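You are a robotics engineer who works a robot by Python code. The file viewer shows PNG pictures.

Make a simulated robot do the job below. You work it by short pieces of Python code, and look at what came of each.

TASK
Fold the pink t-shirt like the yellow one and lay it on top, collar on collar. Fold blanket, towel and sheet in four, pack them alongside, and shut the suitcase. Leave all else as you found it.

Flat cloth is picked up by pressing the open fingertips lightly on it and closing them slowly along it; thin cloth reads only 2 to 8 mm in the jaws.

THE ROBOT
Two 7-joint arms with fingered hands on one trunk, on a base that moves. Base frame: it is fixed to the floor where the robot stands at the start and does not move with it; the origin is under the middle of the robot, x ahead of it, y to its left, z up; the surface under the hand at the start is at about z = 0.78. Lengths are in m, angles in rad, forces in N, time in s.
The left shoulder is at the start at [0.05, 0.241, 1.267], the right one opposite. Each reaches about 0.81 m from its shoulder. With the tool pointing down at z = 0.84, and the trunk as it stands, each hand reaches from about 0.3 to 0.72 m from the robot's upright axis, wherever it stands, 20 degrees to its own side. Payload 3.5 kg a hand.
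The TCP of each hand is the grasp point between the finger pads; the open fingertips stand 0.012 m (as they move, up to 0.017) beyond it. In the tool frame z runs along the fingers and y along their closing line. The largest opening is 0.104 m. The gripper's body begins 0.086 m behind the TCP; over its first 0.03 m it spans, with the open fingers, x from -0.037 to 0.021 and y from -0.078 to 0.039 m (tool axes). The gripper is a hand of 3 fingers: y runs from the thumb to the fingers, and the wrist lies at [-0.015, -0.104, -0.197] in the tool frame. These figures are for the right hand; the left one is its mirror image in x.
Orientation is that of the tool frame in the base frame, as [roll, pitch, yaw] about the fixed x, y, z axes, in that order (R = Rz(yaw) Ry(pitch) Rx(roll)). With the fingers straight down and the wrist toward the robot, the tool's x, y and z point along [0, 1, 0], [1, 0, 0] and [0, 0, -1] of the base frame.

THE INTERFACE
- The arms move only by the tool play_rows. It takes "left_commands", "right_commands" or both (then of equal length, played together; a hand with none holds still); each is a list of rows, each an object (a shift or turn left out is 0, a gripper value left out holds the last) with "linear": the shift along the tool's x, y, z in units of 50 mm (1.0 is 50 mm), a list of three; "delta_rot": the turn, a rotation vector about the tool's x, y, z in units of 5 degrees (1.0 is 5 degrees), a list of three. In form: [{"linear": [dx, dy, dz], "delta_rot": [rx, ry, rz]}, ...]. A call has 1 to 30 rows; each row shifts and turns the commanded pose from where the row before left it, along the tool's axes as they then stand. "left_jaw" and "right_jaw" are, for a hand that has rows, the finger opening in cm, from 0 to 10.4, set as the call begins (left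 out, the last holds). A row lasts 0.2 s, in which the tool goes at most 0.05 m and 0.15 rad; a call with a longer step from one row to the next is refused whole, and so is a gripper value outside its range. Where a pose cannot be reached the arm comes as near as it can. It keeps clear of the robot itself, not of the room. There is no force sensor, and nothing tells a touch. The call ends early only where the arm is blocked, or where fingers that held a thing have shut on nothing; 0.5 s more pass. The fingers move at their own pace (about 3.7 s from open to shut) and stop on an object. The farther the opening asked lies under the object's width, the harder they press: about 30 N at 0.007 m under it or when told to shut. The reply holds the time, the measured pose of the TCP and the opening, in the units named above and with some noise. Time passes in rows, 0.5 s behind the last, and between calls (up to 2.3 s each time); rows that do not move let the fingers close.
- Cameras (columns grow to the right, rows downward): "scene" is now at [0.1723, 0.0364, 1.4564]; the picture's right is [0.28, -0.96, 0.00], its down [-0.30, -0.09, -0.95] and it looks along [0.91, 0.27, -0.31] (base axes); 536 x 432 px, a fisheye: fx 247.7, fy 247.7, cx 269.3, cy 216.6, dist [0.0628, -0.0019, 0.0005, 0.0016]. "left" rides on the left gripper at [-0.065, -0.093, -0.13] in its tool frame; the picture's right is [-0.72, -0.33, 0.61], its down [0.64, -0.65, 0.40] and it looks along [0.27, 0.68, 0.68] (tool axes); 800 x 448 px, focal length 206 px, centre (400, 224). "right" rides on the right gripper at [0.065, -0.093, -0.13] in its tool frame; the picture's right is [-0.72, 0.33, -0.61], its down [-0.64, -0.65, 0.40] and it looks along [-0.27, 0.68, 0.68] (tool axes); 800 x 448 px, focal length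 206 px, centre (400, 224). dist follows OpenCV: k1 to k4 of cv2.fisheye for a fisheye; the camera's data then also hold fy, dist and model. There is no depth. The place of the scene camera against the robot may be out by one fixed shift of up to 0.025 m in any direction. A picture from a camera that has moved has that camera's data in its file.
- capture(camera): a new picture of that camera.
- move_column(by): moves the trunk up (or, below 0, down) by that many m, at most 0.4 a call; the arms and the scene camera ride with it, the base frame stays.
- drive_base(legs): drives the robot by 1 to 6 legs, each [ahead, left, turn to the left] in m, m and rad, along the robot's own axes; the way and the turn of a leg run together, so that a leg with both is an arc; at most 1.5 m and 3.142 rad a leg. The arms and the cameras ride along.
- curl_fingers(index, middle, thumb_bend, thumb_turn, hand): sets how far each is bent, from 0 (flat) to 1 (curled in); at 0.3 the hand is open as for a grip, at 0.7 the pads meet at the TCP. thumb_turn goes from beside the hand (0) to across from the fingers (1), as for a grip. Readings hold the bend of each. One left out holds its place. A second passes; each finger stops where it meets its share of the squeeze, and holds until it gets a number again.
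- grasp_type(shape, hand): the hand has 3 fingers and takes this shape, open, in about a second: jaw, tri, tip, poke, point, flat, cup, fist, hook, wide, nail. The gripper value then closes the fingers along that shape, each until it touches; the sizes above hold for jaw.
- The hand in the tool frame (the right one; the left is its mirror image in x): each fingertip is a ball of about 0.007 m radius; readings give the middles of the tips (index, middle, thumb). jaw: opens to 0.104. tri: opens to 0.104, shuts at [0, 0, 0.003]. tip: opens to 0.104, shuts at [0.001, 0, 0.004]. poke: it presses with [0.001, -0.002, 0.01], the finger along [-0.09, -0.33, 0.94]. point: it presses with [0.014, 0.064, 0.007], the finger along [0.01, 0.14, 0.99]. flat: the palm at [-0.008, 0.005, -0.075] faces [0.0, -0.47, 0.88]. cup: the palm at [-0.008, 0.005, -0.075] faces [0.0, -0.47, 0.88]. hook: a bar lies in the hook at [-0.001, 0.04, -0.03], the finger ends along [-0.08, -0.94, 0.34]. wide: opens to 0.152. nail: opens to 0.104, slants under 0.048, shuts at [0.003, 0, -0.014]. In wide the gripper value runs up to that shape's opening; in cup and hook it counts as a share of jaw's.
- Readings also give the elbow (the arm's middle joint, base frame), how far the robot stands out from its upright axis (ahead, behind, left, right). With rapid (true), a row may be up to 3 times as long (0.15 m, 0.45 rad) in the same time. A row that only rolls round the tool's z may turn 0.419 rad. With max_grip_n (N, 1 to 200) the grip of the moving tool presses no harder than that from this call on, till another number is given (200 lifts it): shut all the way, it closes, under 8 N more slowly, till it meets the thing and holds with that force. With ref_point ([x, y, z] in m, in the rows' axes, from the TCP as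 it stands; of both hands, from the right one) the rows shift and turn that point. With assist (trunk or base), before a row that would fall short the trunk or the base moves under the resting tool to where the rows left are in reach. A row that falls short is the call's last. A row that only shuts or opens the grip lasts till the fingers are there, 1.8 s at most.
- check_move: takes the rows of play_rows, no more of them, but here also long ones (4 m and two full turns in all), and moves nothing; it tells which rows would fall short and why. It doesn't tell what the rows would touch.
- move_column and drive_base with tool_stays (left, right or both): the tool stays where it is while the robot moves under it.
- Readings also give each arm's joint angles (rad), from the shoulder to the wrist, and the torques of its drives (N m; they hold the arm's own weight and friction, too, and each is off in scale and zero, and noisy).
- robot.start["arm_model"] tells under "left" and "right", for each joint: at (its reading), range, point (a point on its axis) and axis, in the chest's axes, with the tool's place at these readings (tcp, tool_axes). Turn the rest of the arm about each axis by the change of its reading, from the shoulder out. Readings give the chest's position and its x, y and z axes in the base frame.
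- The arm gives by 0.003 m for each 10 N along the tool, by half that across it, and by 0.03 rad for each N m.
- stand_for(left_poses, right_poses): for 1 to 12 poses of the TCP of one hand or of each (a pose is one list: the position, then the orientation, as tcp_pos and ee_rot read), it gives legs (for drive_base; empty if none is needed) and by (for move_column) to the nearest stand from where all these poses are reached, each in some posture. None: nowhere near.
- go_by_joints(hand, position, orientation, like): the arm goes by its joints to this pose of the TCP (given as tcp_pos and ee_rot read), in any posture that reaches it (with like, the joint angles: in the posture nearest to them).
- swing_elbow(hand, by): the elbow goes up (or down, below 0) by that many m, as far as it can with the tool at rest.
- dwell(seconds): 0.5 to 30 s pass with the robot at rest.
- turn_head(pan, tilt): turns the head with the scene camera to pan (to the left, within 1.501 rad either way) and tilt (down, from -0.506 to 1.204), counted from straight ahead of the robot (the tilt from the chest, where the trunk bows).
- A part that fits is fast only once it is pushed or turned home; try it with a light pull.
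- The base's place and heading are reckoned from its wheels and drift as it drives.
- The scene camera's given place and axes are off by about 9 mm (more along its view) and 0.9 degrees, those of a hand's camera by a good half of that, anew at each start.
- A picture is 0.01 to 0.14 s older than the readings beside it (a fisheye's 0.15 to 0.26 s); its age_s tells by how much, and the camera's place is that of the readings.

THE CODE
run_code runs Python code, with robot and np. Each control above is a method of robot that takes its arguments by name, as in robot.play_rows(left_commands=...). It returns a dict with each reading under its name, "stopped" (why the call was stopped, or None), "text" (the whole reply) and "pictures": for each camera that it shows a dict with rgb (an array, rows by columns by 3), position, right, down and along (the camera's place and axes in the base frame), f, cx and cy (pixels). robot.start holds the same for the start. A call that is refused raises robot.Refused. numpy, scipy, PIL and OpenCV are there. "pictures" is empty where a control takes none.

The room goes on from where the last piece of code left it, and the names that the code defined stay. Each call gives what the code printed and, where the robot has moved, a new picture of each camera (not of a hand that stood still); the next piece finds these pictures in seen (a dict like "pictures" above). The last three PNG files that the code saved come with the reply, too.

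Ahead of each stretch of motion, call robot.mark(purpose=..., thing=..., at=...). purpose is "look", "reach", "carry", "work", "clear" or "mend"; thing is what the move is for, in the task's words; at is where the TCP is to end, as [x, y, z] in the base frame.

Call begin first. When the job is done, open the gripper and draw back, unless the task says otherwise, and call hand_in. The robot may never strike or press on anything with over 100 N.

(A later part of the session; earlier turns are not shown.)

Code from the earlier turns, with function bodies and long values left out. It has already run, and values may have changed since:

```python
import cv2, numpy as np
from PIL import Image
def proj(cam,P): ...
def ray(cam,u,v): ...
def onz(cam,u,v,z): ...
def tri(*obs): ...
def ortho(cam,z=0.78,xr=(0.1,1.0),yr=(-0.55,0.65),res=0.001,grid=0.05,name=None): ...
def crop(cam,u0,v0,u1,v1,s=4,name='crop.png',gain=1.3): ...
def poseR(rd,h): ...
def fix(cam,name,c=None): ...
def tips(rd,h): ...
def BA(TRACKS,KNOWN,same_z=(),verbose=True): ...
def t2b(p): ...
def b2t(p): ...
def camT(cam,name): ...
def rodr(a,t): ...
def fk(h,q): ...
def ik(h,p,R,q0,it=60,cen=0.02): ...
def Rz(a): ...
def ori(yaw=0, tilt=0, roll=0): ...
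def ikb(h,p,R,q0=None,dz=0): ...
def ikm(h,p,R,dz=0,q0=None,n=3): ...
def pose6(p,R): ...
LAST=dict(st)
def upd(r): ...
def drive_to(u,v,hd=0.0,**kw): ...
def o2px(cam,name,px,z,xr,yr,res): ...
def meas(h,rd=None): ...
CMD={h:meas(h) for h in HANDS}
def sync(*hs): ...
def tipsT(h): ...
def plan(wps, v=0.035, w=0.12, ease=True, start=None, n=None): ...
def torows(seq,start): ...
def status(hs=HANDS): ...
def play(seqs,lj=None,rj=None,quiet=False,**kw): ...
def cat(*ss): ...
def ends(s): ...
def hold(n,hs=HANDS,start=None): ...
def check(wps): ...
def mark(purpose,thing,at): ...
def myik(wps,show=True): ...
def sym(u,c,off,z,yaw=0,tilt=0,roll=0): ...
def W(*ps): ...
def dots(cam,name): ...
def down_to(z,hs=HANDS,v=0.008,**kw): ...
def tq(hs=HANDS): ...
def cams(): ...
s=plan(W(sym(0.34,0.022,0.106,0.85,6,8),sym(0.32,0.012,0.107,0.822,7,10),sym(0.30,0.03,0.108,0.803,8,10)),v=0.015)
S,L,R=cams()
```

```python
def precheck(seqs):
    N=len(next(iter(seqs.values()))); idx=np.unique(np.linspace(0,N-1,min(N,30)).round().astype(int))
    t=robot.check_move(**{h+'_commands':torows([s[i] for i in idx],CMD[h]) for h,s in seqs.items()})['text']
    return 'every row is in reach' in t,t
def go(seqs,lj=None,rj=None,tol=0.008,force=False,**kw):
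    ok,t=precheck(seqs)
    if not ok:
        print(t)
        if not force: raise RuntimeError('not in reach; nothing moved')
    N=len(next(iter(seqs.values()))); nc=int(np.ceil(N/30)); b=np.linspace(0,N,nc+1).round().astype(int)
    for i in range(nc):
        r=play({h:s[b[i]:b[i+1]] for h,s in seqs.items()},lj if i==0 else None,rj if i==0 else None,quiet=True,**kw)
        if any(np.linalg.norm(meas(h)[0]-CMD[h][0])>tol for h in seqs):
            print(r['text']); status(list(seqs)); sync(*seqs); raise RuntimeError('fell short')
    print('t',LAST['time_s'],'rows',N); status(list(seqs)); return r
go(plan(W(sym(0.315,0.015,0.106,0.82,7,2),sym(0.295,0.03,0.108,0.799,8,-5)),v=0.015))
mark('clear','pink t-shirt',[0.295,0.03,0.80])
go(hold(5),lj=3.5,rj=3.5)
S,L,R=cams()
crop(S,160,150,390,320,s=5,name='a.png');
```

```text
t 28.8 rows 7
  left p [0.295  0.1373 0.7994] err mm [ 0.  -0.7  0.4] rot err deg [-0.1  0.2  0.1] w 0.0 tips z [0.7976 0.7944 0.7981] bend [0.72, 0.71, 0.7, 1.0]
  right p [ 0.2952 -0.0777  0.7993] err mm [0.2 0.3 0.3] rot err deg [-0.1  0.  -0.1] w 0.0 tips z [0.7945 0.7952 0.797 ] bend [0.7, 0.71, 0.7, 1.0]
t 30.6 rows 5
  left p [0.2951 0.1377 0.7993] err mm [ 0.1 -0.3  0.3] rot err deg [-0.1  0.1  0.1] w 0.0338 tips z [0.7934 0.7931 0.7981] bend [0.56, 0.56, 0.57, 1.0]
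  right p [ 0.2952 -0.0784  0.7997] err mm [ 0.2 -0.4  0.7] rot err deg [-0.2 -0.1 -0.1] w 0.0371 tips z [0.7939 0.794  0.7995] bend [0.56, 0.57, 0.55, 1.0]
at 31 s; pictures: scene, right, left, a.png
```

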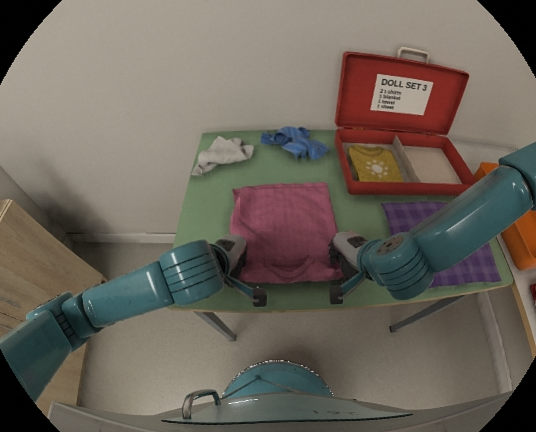

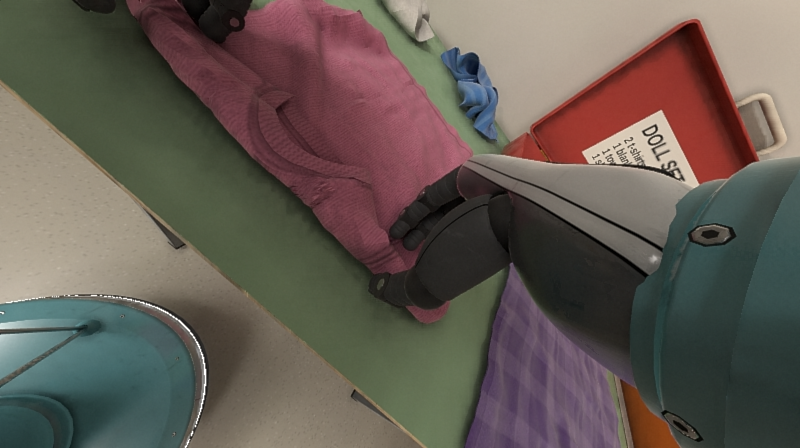

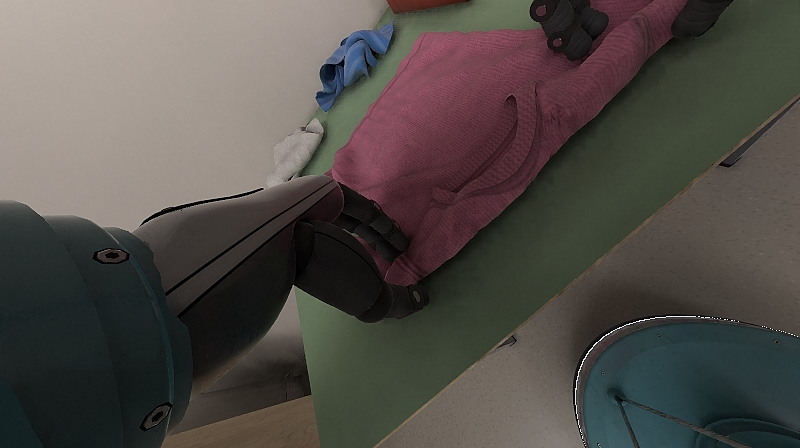

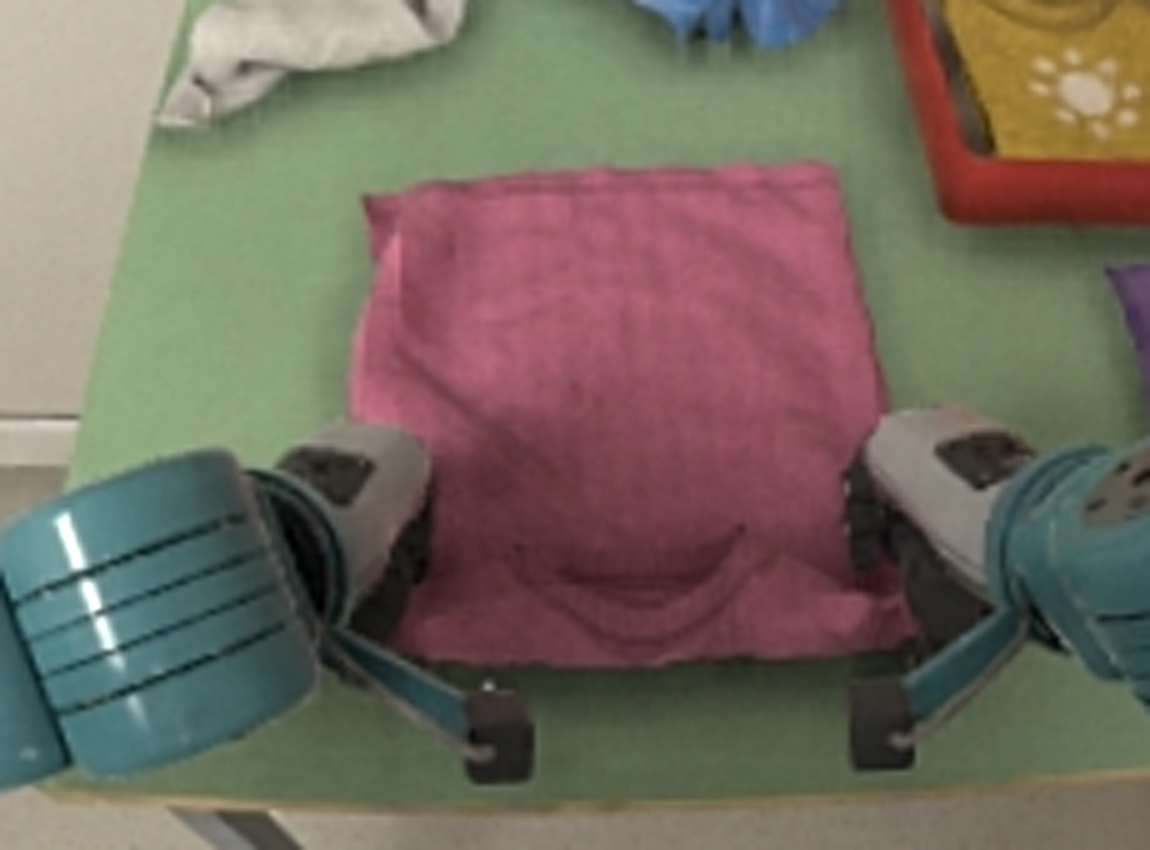

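```python
mark('clear','pink t-shirt',[0.36,0.03,0.93])
go(plan(W(sym(0.295,0.03,0.11,0.835,8,-6),sym(0.33,0.03,0.20,0.93,20,-8)),v=0.03))
def views(z=0.787,xr=(0.18,0.68),yr=(-0.25,0.32),res=0.0006,which=(0,1,2)):
    global S,L,R
    S,L,R=cams()
    for i in which: ortho((S,L,R)[i],z=z,xr=xr,yr=yr,res=res,name='abc'[i]+'.png')
views()
```

```text
t 32.8 rows 8
  left p [0.3296 0.2302 0.9305] err mm [-0.4  0.2  0.5] rot err deg [-0.  -0.1 -0. ] w 0.0338 tips z [0.9234 0.9231 0.9305] bend [0.56, 0.56, 0.57, 1.0]
  right p [ 0.3302 -0.1701  0.9309] err mm [ 0.2 -0.1  0.9] rot err deg [ 0.  -0.1  0. ] w 0.0371 tips z [0.9239 0.9239 0.9321] bend [0.56, 0.57, 0.55, 1.0]
at 33 s; pictures: scene, right, left, a.png, b.png, c.png
```

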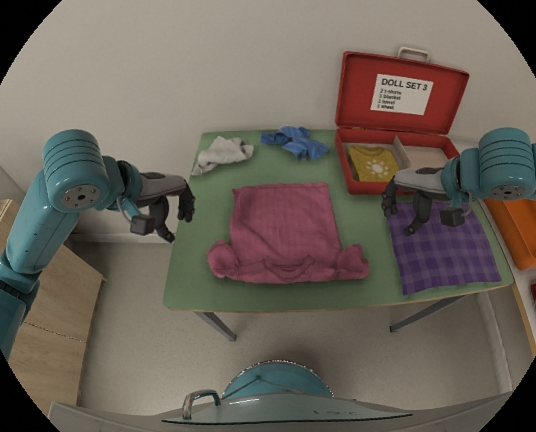

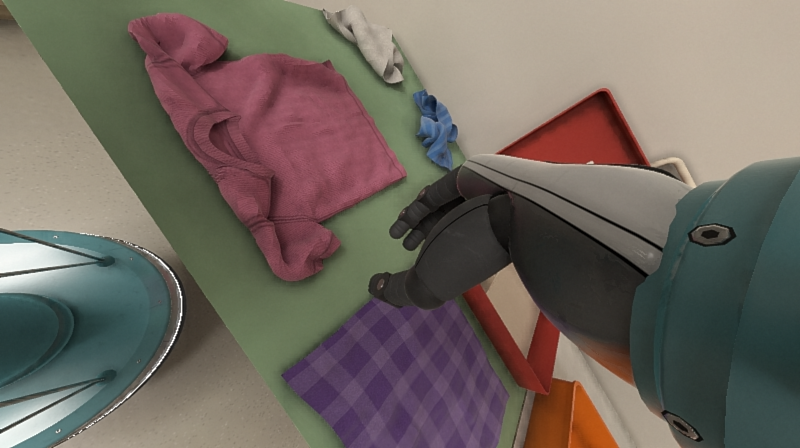

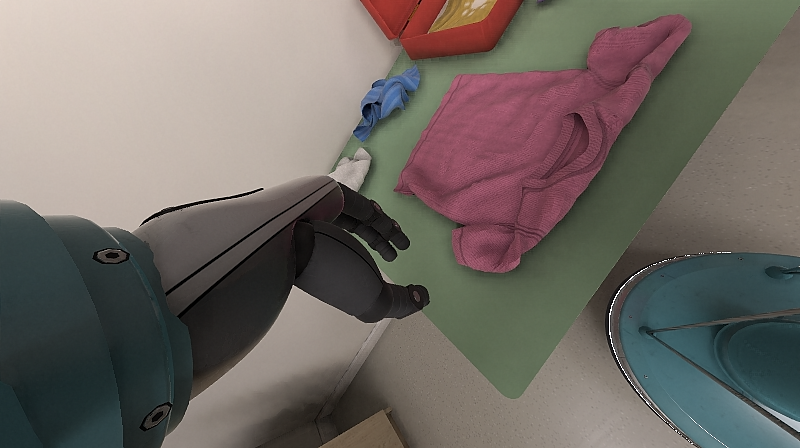

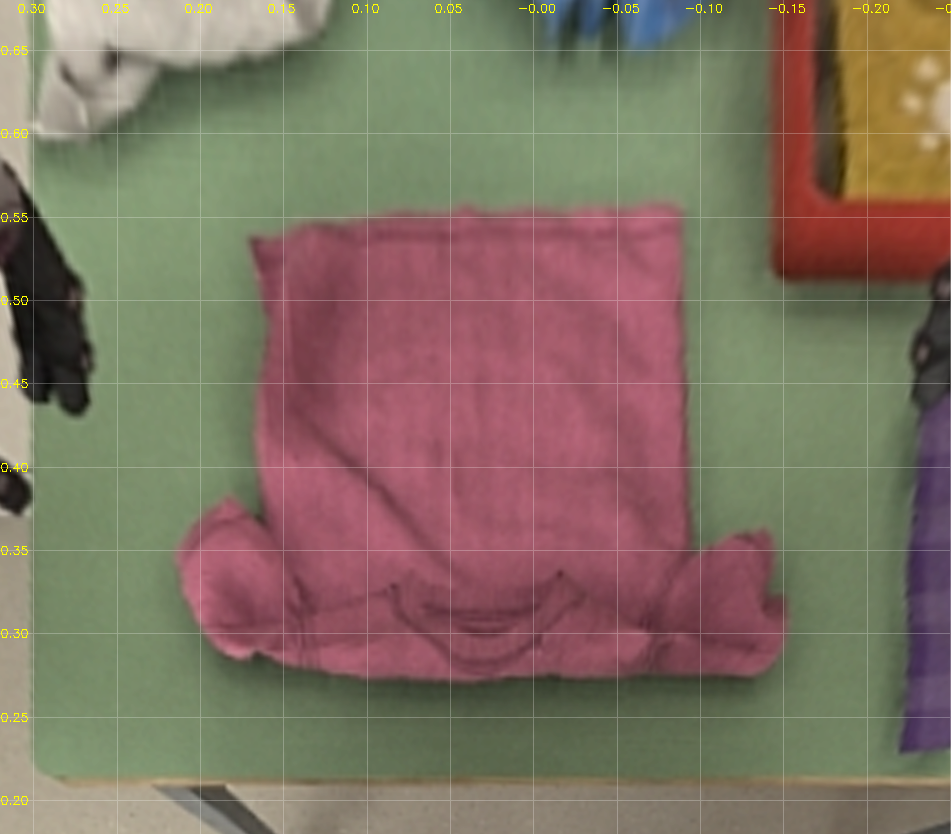

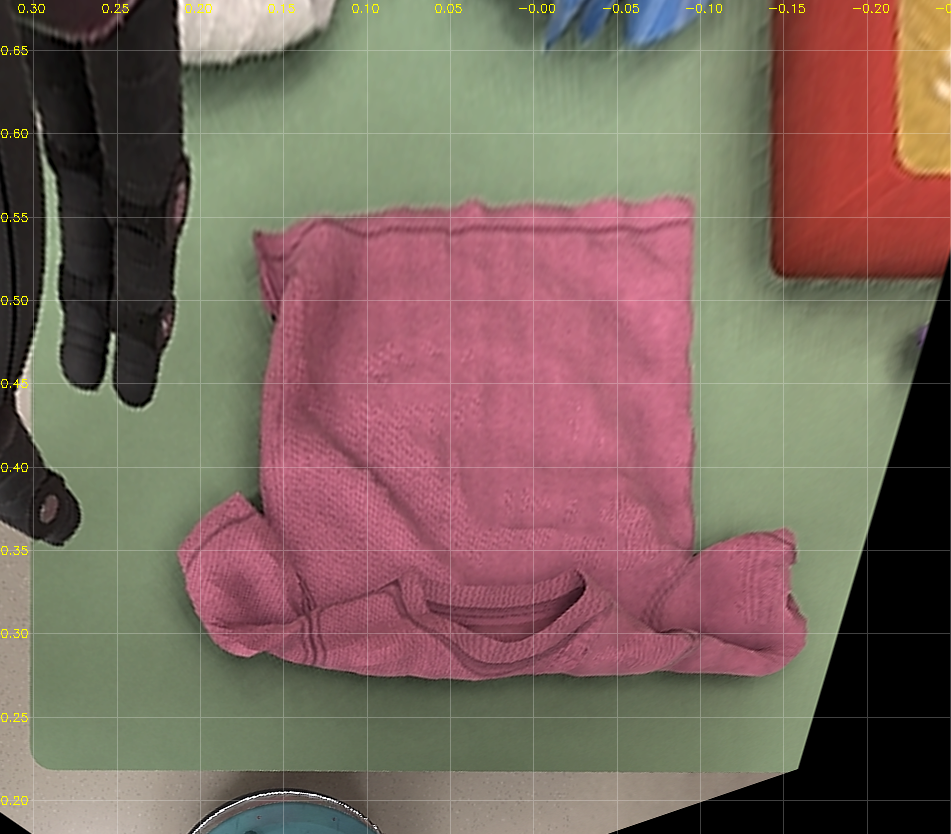

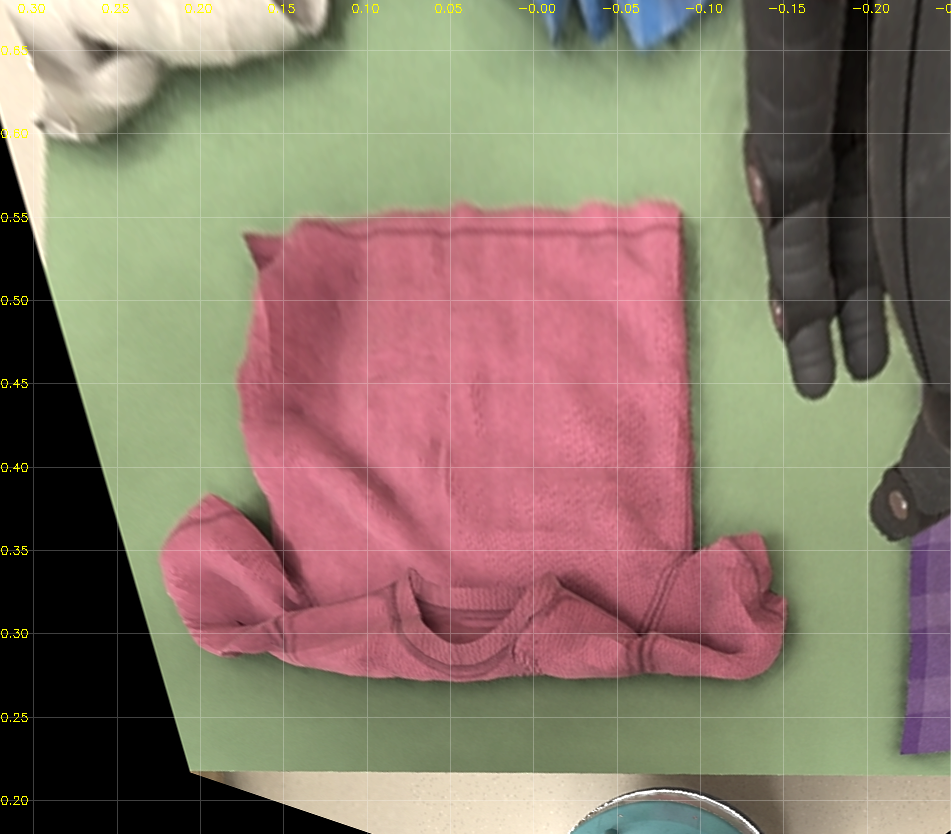

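```python
import matplotlib; matplotlib.use('Agg'); import matplotlib.pyplot as plt
from scipy import ndimage as ndi
def warp(cam,X,Y,Z,img=None):
    uv=np.nan_to_num(proj(cam,np.stack([X,Y,Z+0*X],-1)),nan=-10).astype(np.float32)
    im=cam['rgb'].astype(np.float32) if img is None else img
    ok=(uv[...,0]>0)&(uv[...,1]>0)&(uv[...,0]<im.shape[1]-1)&(uv[...,1]<im.shape[0]-1)
    return cv2.remap(im,uv[...,0],uv[...,1],cv2.INTER_LINEAR),ok
def sweep(cs,xr,yr,zr=(0.776,0.84),res=0.001,dz=0.001,sig=5):
    xs=np.arange(xr[1],xr[0],-res); ys=np.arange(yr[1],yr[0],-res); X,Y=np.meshgrid(xs,ys,indexing='ij'); zs=np.arange(zr[0],zr[1],dz)
    ims=[cv2.GaussianBlur(c['rgb'].astype(np.float32),(0,0),0.7) for c in cs]; vol=[]
    G=lambda a,s=sig: cv2.GaussianBlur(a,(0,0),s)
    for z in zs:
        F=[]
        for c,im in zip(cs,ims):
            w,ok=warp(c,X,Y,z,im); w=np.log(w+8); w=G(w,0.8)-G(w,4); F.append((w,ok))
        sc=0;n=0
        for i in range(len(cs)):
            for j in range(i):
                a,b=F[i][0],F[j][0]; ok=F[i][1]&F[j][1]
                sc=sc+ok*G((a*b).sum(-1))/np.sqrt((G((a*a).sum(-1))+1e-4)*(G((b*b).sum(-1))+1e-4)); n=n+ok
        vol.append(sc/np.maximum(n,1))
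    vol=ndi.gaussian_filter1d(np.array(vol),1,axis=0); return X,Y,zs[vol.argmax(0)],vol.max(0)
def showh(cs,xr,yr,zr=(0.776,0.83),name='h.png',thr=0.35,**k):
    X,Y,Z,C=sweep(cs,xr,yr,zr,**k); fig,ax=plt.subplots(figsize=(12,12*(xr[1]-xr[0])/(yr[1]-yr[0])+0.5))
    m=ax.imshow(np.where(C>thr,Z,np.nan),extent=(yr[1],yr[0],xr[0],xr[1]),cmap='turbo',vmin=zr[0],vmax=zr[1]); plt.colorbar(m,fraction=0.025); ax.grid(alpha=.3); fig.tight_layout(); fig.savefig(name,dpi=95); plt.close(fig); return X,Y,Z,C
H=showh([S,L,R],(0.24,0.58),(-0.19,0.24),name='a.png')
crop(L,380,0,720,290,s=3.5,name='b.png',gain=1.6);crop(R,110,0,420,300,s=3.5,name='c.png');
```

```text
Traceback (most recent call last):
  File "code25", line 2, in <module>
    import matplotlib; matplotlib.use('Agg'); import matplotlib.pyplot as plt
    ^^^^^^^^^^^^^^^^^
ModuleNotFoundError: No module named 'matplotlib'
at 33 s; pictures: none, as the robot has not moved
```

```python
from scipy import ndimage as ndi
def warp(cam,X,Y,Z,img=None):
    uv=np.nan_to_num(proj(cam,np.stack([X,Y,Z+0*X],-1)),nan=-10).astype(np.float32)
    im=cam['rgb'].astype(np.float32) if img is None else img
    ok=(uv[...,0]>0)&(uv[...,1]>0)&(uv[...,0]<im.shape[1]-1)&(uv[...,1]<im.shape[0]-1)
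    return cv2.remap(im,uv[...,0],uv[...,1],cv2.INTER_LINEAR),ok
def sweep(cs,xr,yr,zr=(0.776,0.84),res=0.001,dz=0.001,sig=5):
    xs=np.arange(xr[1],xr[0],-res); ys=np.arange(yr[1],yr[0],-res); X,Y=np.meshgrid(xs,ys,indexing='ij'); zs=np.arange(zr[0],zr[1],dz)
    ims=[cv2.GaussianBlur(c['rgb'].astype(np.float32),(0,0),0.7) for c in cs]; vol=[]
    G=lambda a,s=sig: cv2.GaussianBlur(a,(0,0),s)
    for z in zs:
        F=[]
        for c,im in zip(cs,ims):
            w,ok=warp(c,X,Y,z,im); w=np.log(w+8); w=G(w,0.8)-G(w,4); F.append((w,ok))
        sc=0;n=0
        for i in range(len(cs)):
            for j in range(i):
                a,b=F[i][0],F[j][0]; ok=F[i][1]&F[j][1]
                sc=sc+ok*G((a*b).sum(-1))/np.sqrt((G((a*a).sum(-1))+1e-4)*(G((b*b).sum(-1))+1e-4)); n=n+ok
        vol.append(sc/np.maximum(n,1))
    vol=ndi.gaussian_filter1d(np.array(vol),1,axis=0); return X,Y,zs[vol.argmax(0)],vol.max(0)
def showh(cs,xr,yr,zr=(0.776,0.83),name='h.png',thr=0.35,s=2.5,**k):
    X,Y,Z,C=sweep(cs,xr,yr,zr,**k)
    im=cv2.applyColorMap(((Z-zr[0])/(zr[1]-zr[0])*255).astype(np.uint8),cv2.COLORMAP_TURBO)[...,::-1].copy(); im[C<thr]=90
    im=cv2.resize(im,None,fx=s,fy=s,interpolation=cv2.INTER_NEAREST)
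    for i in range(10,Z.shape[0],20):
        for j in range(10,Z.shape[1],20):
            if C[i,j]>thr: cv2.putText(im,'%d'%round((Z[i,j]-0.78)*1000),(int(j*s)-8,int(i*s)+4),0,0.45,(255,255,255),1)
    for i in range(10,Z.shape[0],20): cv2.putText(im,'%.2f'%X[i,0],(0,int(i*s)+4),0,0.4,(255,255,0),1)
    for j in range(10,Z.shape[1],20): cv2.putText(im,'%.2f'%Y[0,j],(int(j*s)-16,10),0,0.4,(255,255,0),1)
    Image.fromarray(im).save(name); return X,Y,Z,C
H=showh([S,L,R],(0.24,0.58),(-0.19,0.24),name='a.png')
crop(L,380,0,720,290,s=3.5,name='b.png',gain=1.6);crop(R,110,0,420,300,s=3.5,name='c.png');
```

```text
at 33 s; pictures: a.png, b.png, c.png
```

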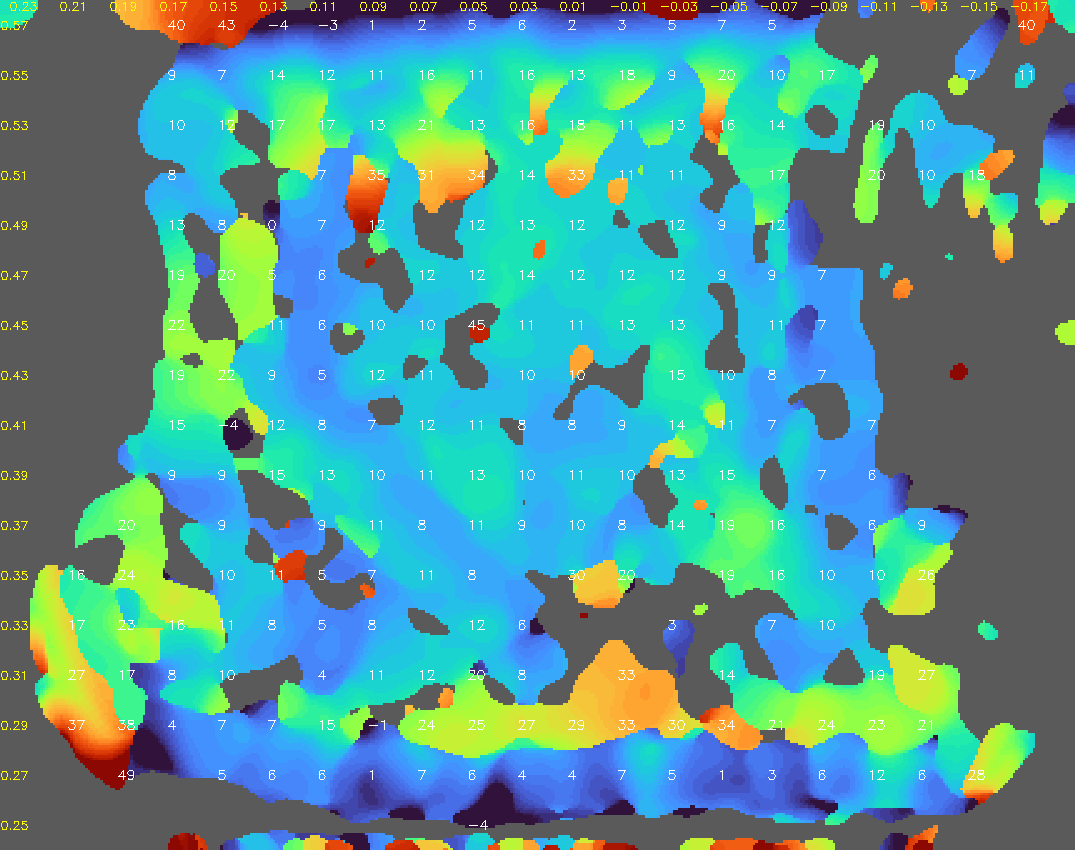

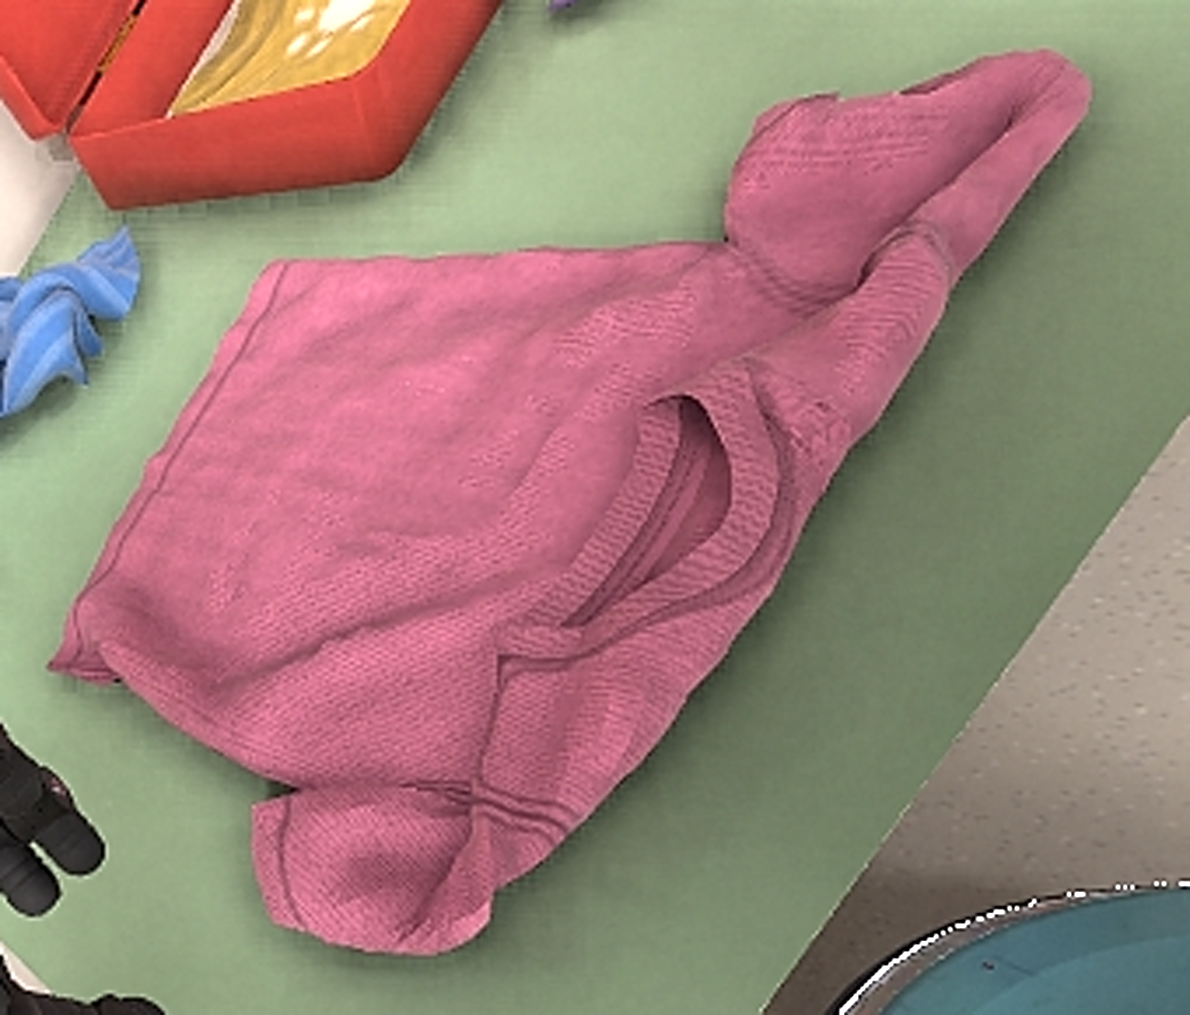

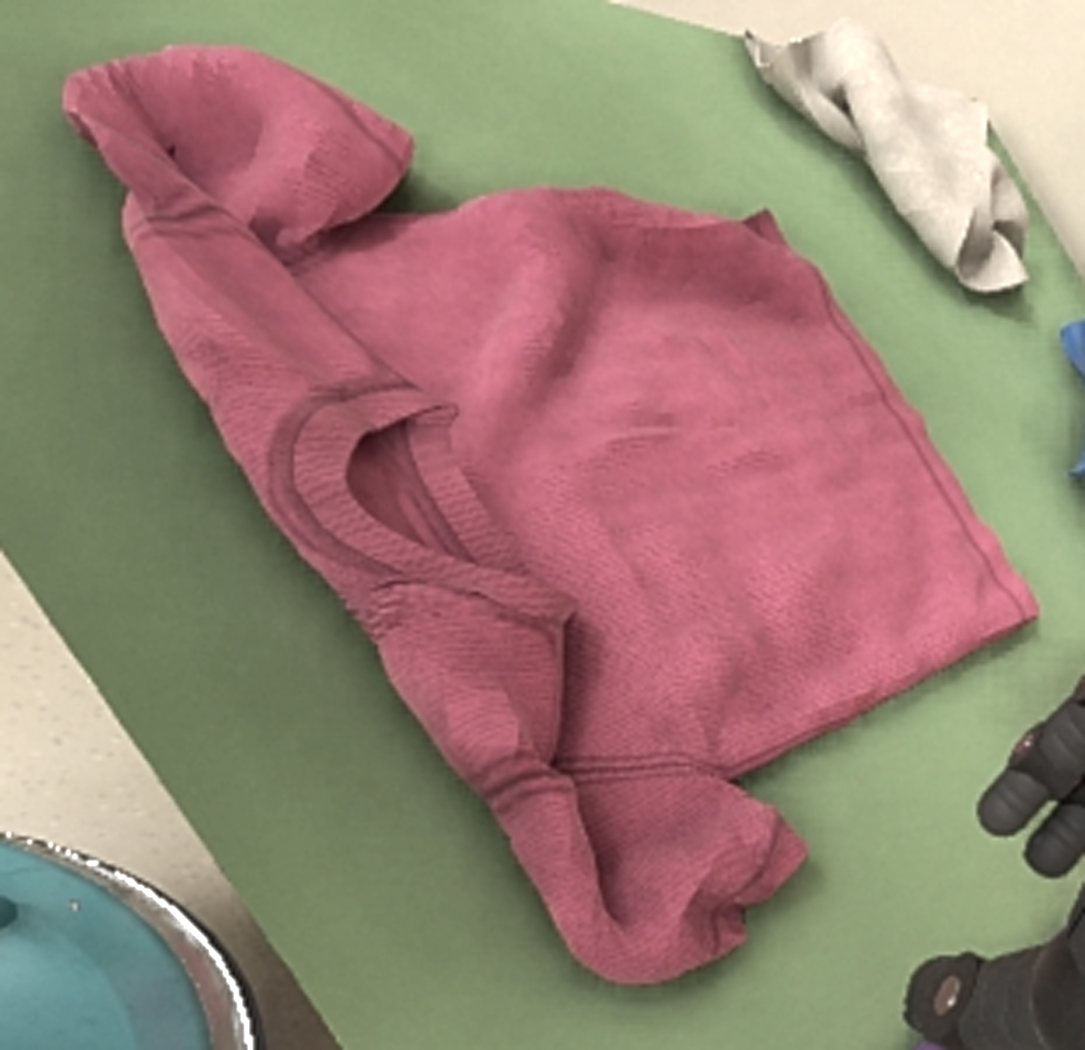

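```python
def fing(u,v,zb,yaw,tilt,w,h):
    # TCP pose that puts the index/middle tips' underside at (u,v,zb)
    R=ori(yaw,tilt); off=np.array([0.003 if h=='left' else -0.003,w/2+0.007,0.0045])
    return (np.array([u,v,zb+0.007])-R@off,R)
def fsym(u,c,off,zb,yaw,tilt,w): return {'left':fing(u,c+off,zb,-yaw,tilt,w,'left'),'right':fing(u,c-off,zb,yaw,tilt,w,'right')}
for yw,tl in ((15,-18),(15,-25)):
    wp=W(fsym(0.35,0.03,0.076,0.83,yw,tl,0.08),fsym(0.348,0.03,0.076,0.789,yw,tl,0.08),fsym(0.28,0.03,0.076,0.789,yw,tl,0.08),fsym(0.23,0.03,0.076,0.79,yw,tl,0.08),fsym(0.225,0.03,0.09,0.84,yw,tl,0.08))
    myik(wp); check(wp)
```

```text
left [0.307 0.114 0.856] e 0.000 mg 0.34 [ 1.2   0.5  -1.32  2.1   0.84 -1.67  1.2 ] elbow [0.23 0.41 1.03]
left [0.305 0.114 0.815] e 0.000 mg 0.43 [ 1.13  0.5  -1.38  2.05  0.74 -1.58  1.19] elbow [0.22 0.41 1.01]
left [0.237 0.114 0.815] e 0.000 mg 0.24 [ 1.12  0.52 -1.51  2.27  0.68 -1.67  1.4 ] elbow [0.22 0.42 1.01]
left [0.187 0.114 0.816] e 0.000 mg 0.11 [ 1.27  0.48 -1.74  2.41  0.68 -1.67  1.68] elbow [0.24 0.41 1.04]
left [0.182 0.128 0.866] e 0.017 mg 0.02 [ 1.49  0.5  -1.75  2.49  0.88 -1.66  1.79] elbow [0.26 0.41 1.09]
right [ 0.307 -0.054  0.856] e 0.000 mg 0.35 [ 1.9   0.57 -2.09  2.16 -2.06  1.08 -1.67] elbow [ 0.25 -0.33  1.2 ]
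right [ 0.305 -0.054  0.815] e 0.000 mg 0.40 [ 1.8   0.54 -2.13  2.11 -2.18  1.05 -1.62] elbow [ 0.25 -0.32  1.17]
right [ 0.237 -0.054  0.815] e 0.000 mg 0.17 [ 1.76  0.55 -2.16  2.34 -2.33  1.19 -1.4 ] elbow [ 0.25 -0.33  1.16]
right [ 0.187 -0.054  0.816] e 0.000 mg 0.02 [ 1.71  0.52 -2.18  2.49 -2.43  1.32 -1.24] elbow [ 0.25 -0.32  1.14]
right [ 0.182 -0.068  0.866] e 0.059 mg 0.02 [ 1.86  0.61 -2.11  2.49 -2.27  1.34 -1.28] elbow [ 0.24 -0.34  1.18]
left hand would fall short: row 4, 5 (row 4: the arm would meet the robot's body; short by 0.003 m and 0.0 rad; the last pose is in reach with the trunk moved by 0.05 m; with assist the robot looks for a place from which the rows are in reach)
right hand would fall short: row 5 (row 5: joint 4 at its end (1 is at the shoulder); short by 0.043 m and 0.0 rad; the last pose is in reach with the trunk moved by 0.05 m; with assist the robot looks for a place from which the rows are in reach)
left fingertips at the last pose, as now bent (base frame): [[0.139, 0.188, 0.855], [0.136, 0.205, 0.855], [0.09, 0.187, 0.871]]
right fingertips at the last pose, as now bent (base frame): [[0.209, 0.029, 0.854], [0.219, 0.016, 0.854], [0.175, -0.006, 0.871]]
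left [0.31  0.114 0.861] e 0.000 mg 0.34 [ 1.27  0.47 -1.34  1.99  1.   -1.66  1.17] elbow [0.25 0.4  1.05]
left [0.308 0.114 0.82 ] e 0.000 mg 0.42 [ 1.21  0.47 -1.4   1.95  0.92 -1.58  1.16] elbow [0.24 0.4  1.03]
left [0.24  0.114 0.82 ] e 0.000 mg 0.33 [ 1.17  0.49 -1.47  2.18  0.86 -1.66  1.35] elbow [0.23 0.41 1.02]
left [0.19  0.114 0.821] e 0.000 mg 0.18 [ 1.24  0.48 -1.63  2.33  0.85 -1.66  1.57] elbow [0.24 0.41 1.03]
left [0.185 0.128 0.871] e 0.000 mg 0.07 [ 1.44  0.51 -1.63  2.45  1.04 -1.66  1.67] elbow [0.25 0.41 1.08]
right [ 0.31  -0.054  0.861] e 0.000 mg 0.46 [ 1.92  0.53 -2.08  2.05 -1.84  1.07 -1.82] elbow [ 0.25 -0.32  1.2 ]
right [ 0.308 -0.054  0.82 ] e 0.000 mg 0.44 [ 1.83  0.5  -2.13  2.01 -1.94  1.02 -1.78] elbow [ 0.26 -0.31  1.18]
right [ 0.24  -0.054  0.82 ] e 0.000 mg 0.26 [ 1.83  0.51 -2.16  2.25 -2.1   1.1  -1.52] elbow [ 0.26 -0.32  1.18]
right [ 0.19  -0.054  0.821] e 0.000 mg 0.10 [ 1.79  0.5  -2.17  2.41 -2.21  1.2  -1.34] elbow [ 0.26 -0.31  1.17]
right [ 0.185 -0.068  0.871] e 0.015 mg 0.02 [ 1.94  0.58 -2.11  2.49 -2.05  1.22 -1.39] elbow [ 0.24 -0.33  1.2 ]
right hand would fall short: row 5 (row 5: joint 4 at its end (1 is at the shoulder); short by 0.005 m and 0.0 rad; the last pose is in reach with the trunk moved by 0.05 m; with assist the robot looks for a place from which the rows are in reach)
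left fingertips at the last pose, as now bent (base frame): [[0.14, 0.188, 0.857], [0.137, 0.205, 0.857], [0.094, 0.187, 0.88]]
right fingertips at the last pose, as now bent (base frame): [[0.21, 0.03, 0.857], [0.22, 0.016, 0.857], [0.178, -0.004, 0.879]]
at 33 s; pictures: scene
```

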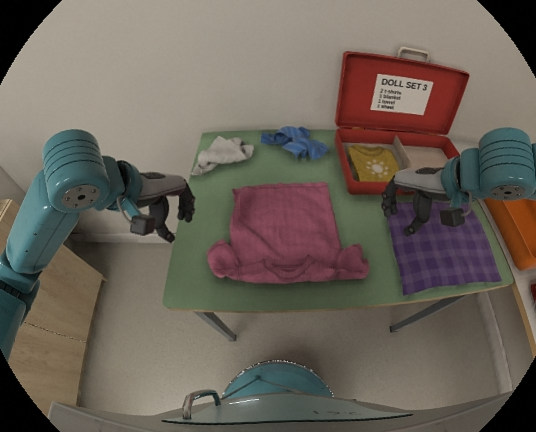

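```python
mark('mend','pink t-shirt collar strip',[0.31,0.03,0.83])
drive_to(-0.162,0.045); sync()
Sx=camT(robot.capture(camera='scene')['pictures']['scene'],'scene')
go(plan(W(fsym(0.33,0.03,0.10,0.86,17,-14,0.08),fsym(0.352,0.03,0.076,0.812,15,-18,0.08))),lj=8,rj=8)
views(xr=(0.18,0.45),yr=(-0.2,0.25),res=0.0004,which=(1,2)); print(tipsT('left'),tipsT('right'))
```

```text
base [-0.1617  0.0434] 0.07
t 36.1 rows 7
  left p [0.3087 0.1141 0.8383] err mm [-0.7 -0.2  0.5] rot err deg [-0.1  0.1  0.1] w 0.0824 tips z [0.8195 0.8201 0.8496] bend [0.39, 0.39, 0.38, 0.99]
  right p [ 0.3084 -0.0538  0.8381] err mm [-1.   0.5  0.3] rot err deg [-0.2  0.2 -0.2] w 0.0785 tips z [0.8197 0.8204 0.8511] bend [0.39, 0.39, 0.4, 0.99]
[[0.34876177 0.09711608 0.81945671]
 [0.35384454 0.11325269 0.82012402]
 [0.26359418 0.12578566 0.84957308]] [[ 0.34829482 -0.03764231  0.81973549]
 [ 0.35295749 -0.05368211  0.82037143]
 [ 0.26458689 -0.06622165  0.85106746]]
at 36 s; pictures: scene, right, left, b.png, c.png
```

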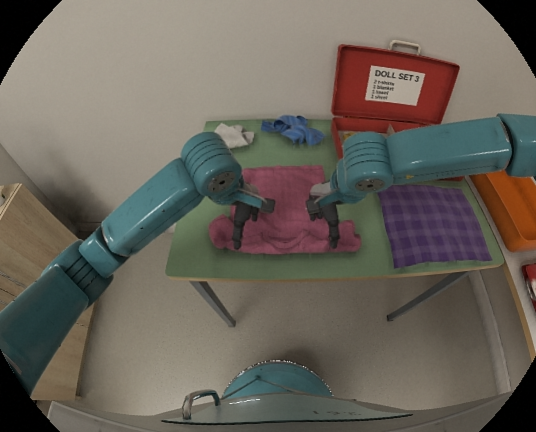

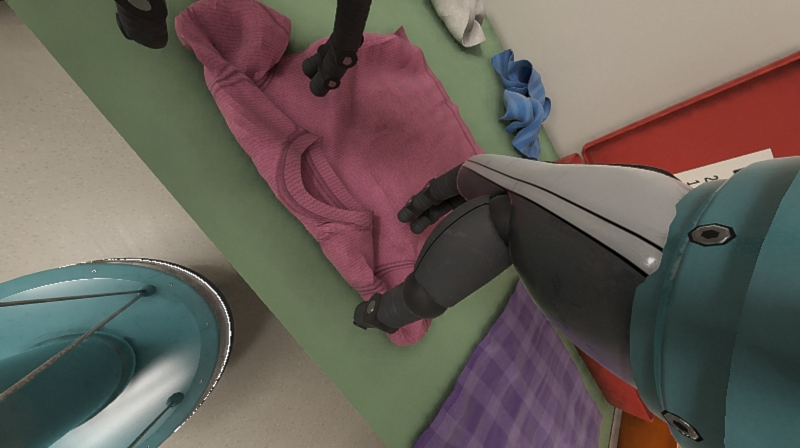

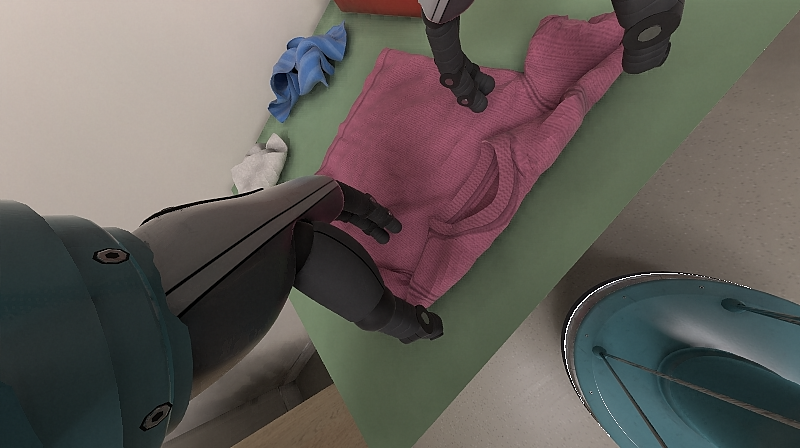

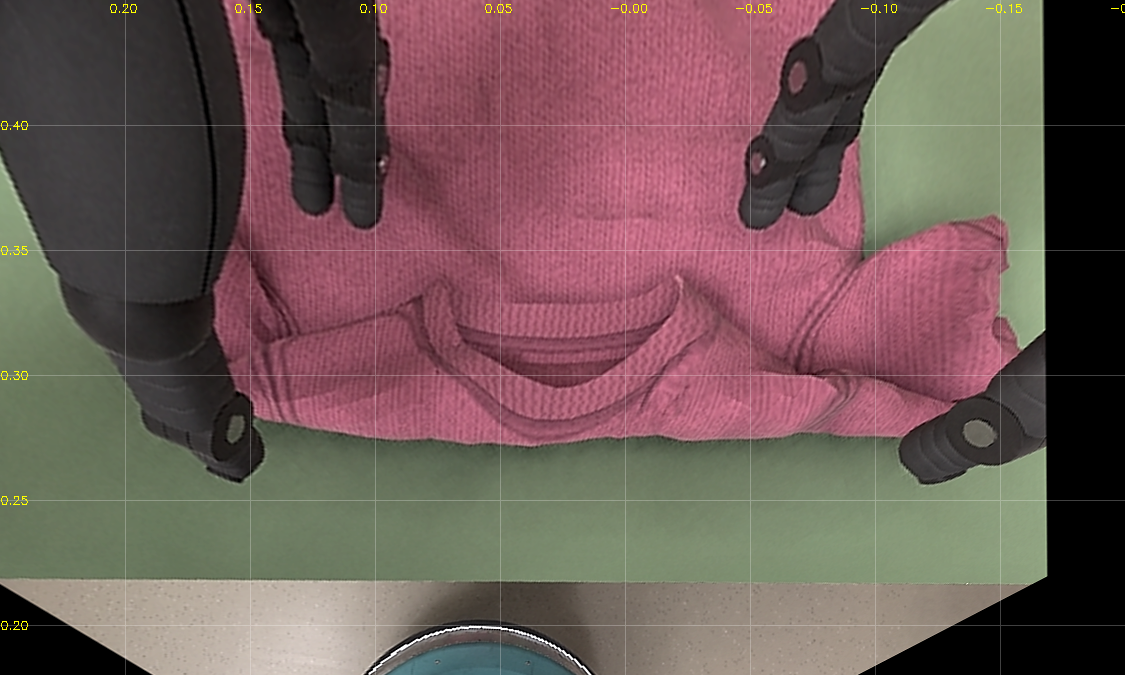

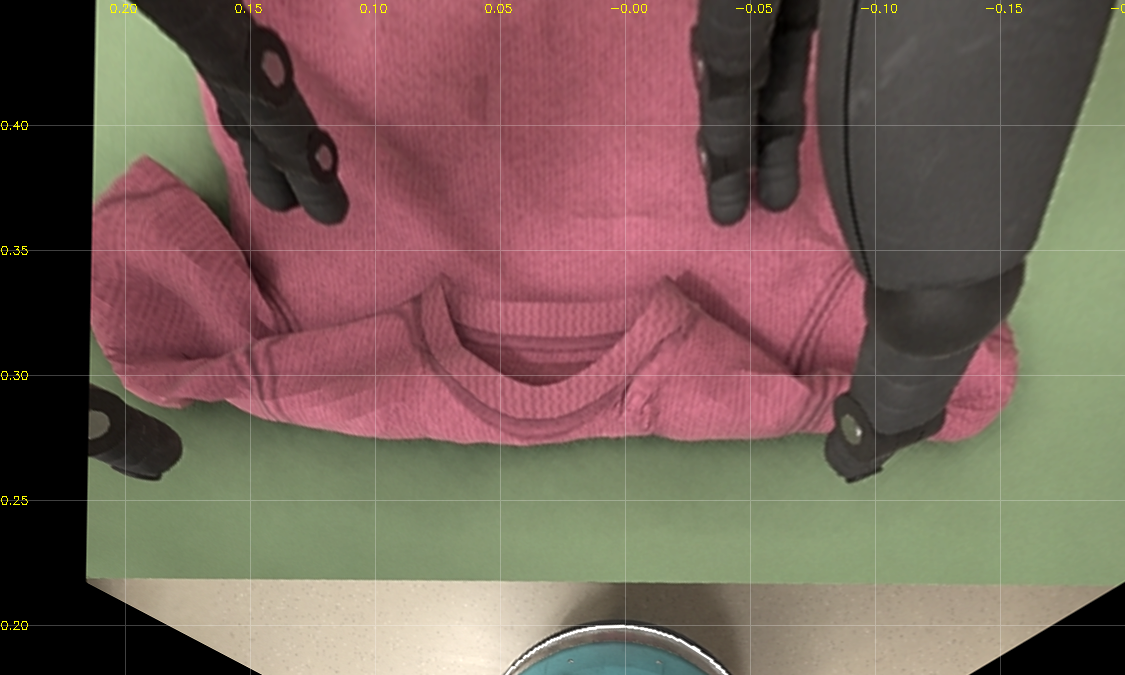

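```python
mark('mend','pink t-shirt collar strip',[0.21,0.03,0.815])
go(plan(W(fsym(0.34,0.03,0.071,0.789,16,-18,0.08),fsym(0.325,0.03,0.071,0.7875,16,-18,0.08),fsym(0.28,0.03,0.072,0.789,16,-18,0.08),fsym(0.255,0.03,0.074,0.791,16,-18,0.08)),v=0.012))
views(xr=(0.15,0.45),yr=(-0.2,0.25),res=0.0004,which=(1,))
```

```text
t 39.0 rows 12
  left p [0.2119 0.1127 0.8172] err mm [-0.7 -0.4  0.4] rot err deg [-0.1 -0.1 -0. ] w 0.0824 tips z [0.7984 0.7991 0.8284] bend [0.39, 0.39, 0.38, 0.99]
  right p [ 0.2118 -0.0533  0.8168] err mm [-0.8 -0.3 -0. ] rot err deg [-0.1  0.  -0.1] w 0.0785 tips z [0.7985 0.7992 0.8297] bend [0.39, 0.39, 0.4, 0.99]
at 39 s; pictures: scene, right, left, b.png
```

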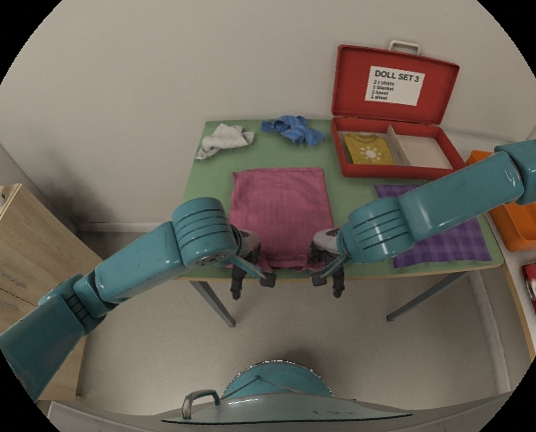

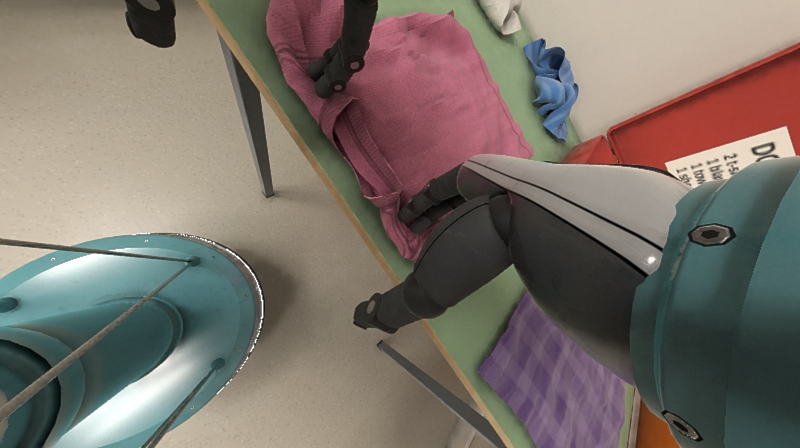

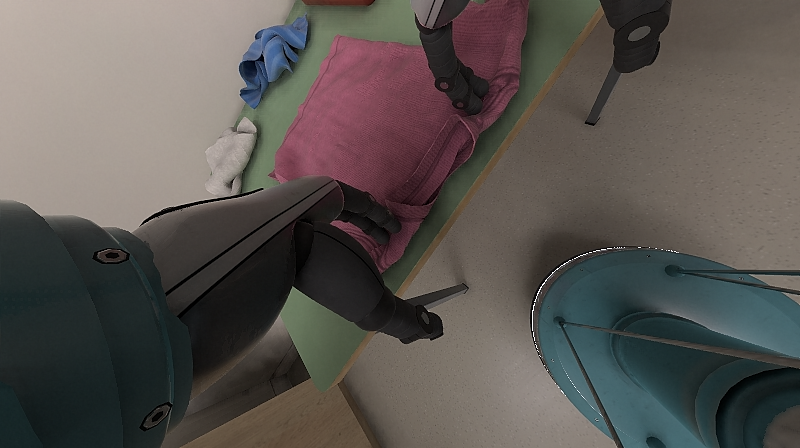

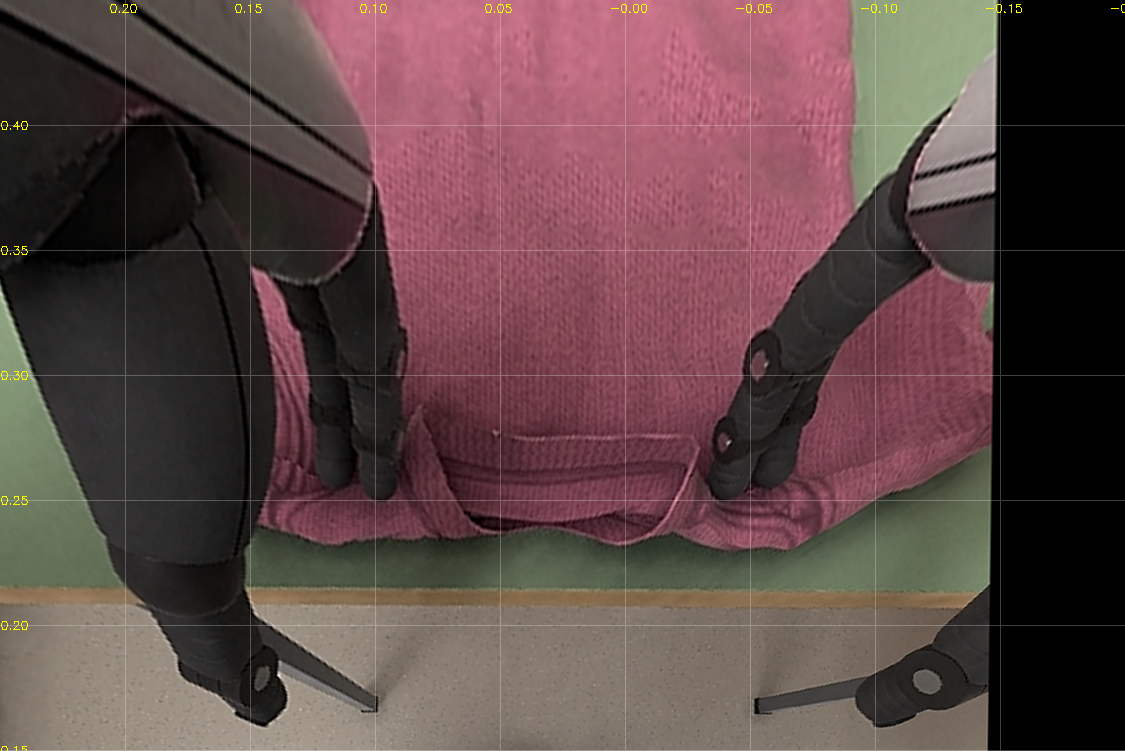

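```python
go(plan(W(fsym(0.225,0.03,0.073,0.790,16,-19,0.08),fsym(0.185,0.03,0.073,0.788,16,-22,0.08)),v=0.012))
views(xr=(0.12,0.45),yr=(-0.2,0.25),res=0.0004,which=(1,))
```

```text
t 41.5 rows 8
  left p [0.1431 0.1117 0.8169] err mm [-0.8  0.   0.1] rot err deg [-0. -0.  0.] w 0.0824 tips z [0.7948 0.7958 0.8314] bend [0.39, 0.39, 0.38, 0.99]
  right p [ 0.1429 -0.0518  0.8168] err mm [-1.  -0.1  0. ] rot err deg [ 0.2 -0.2 -0.2] w 0.0785 tips z [0.7958 0.7963 0.8326] bend [0.39, 0.39, 0.4, 0.99]
at 41 s; pictures: scene, right, left, b.png
```

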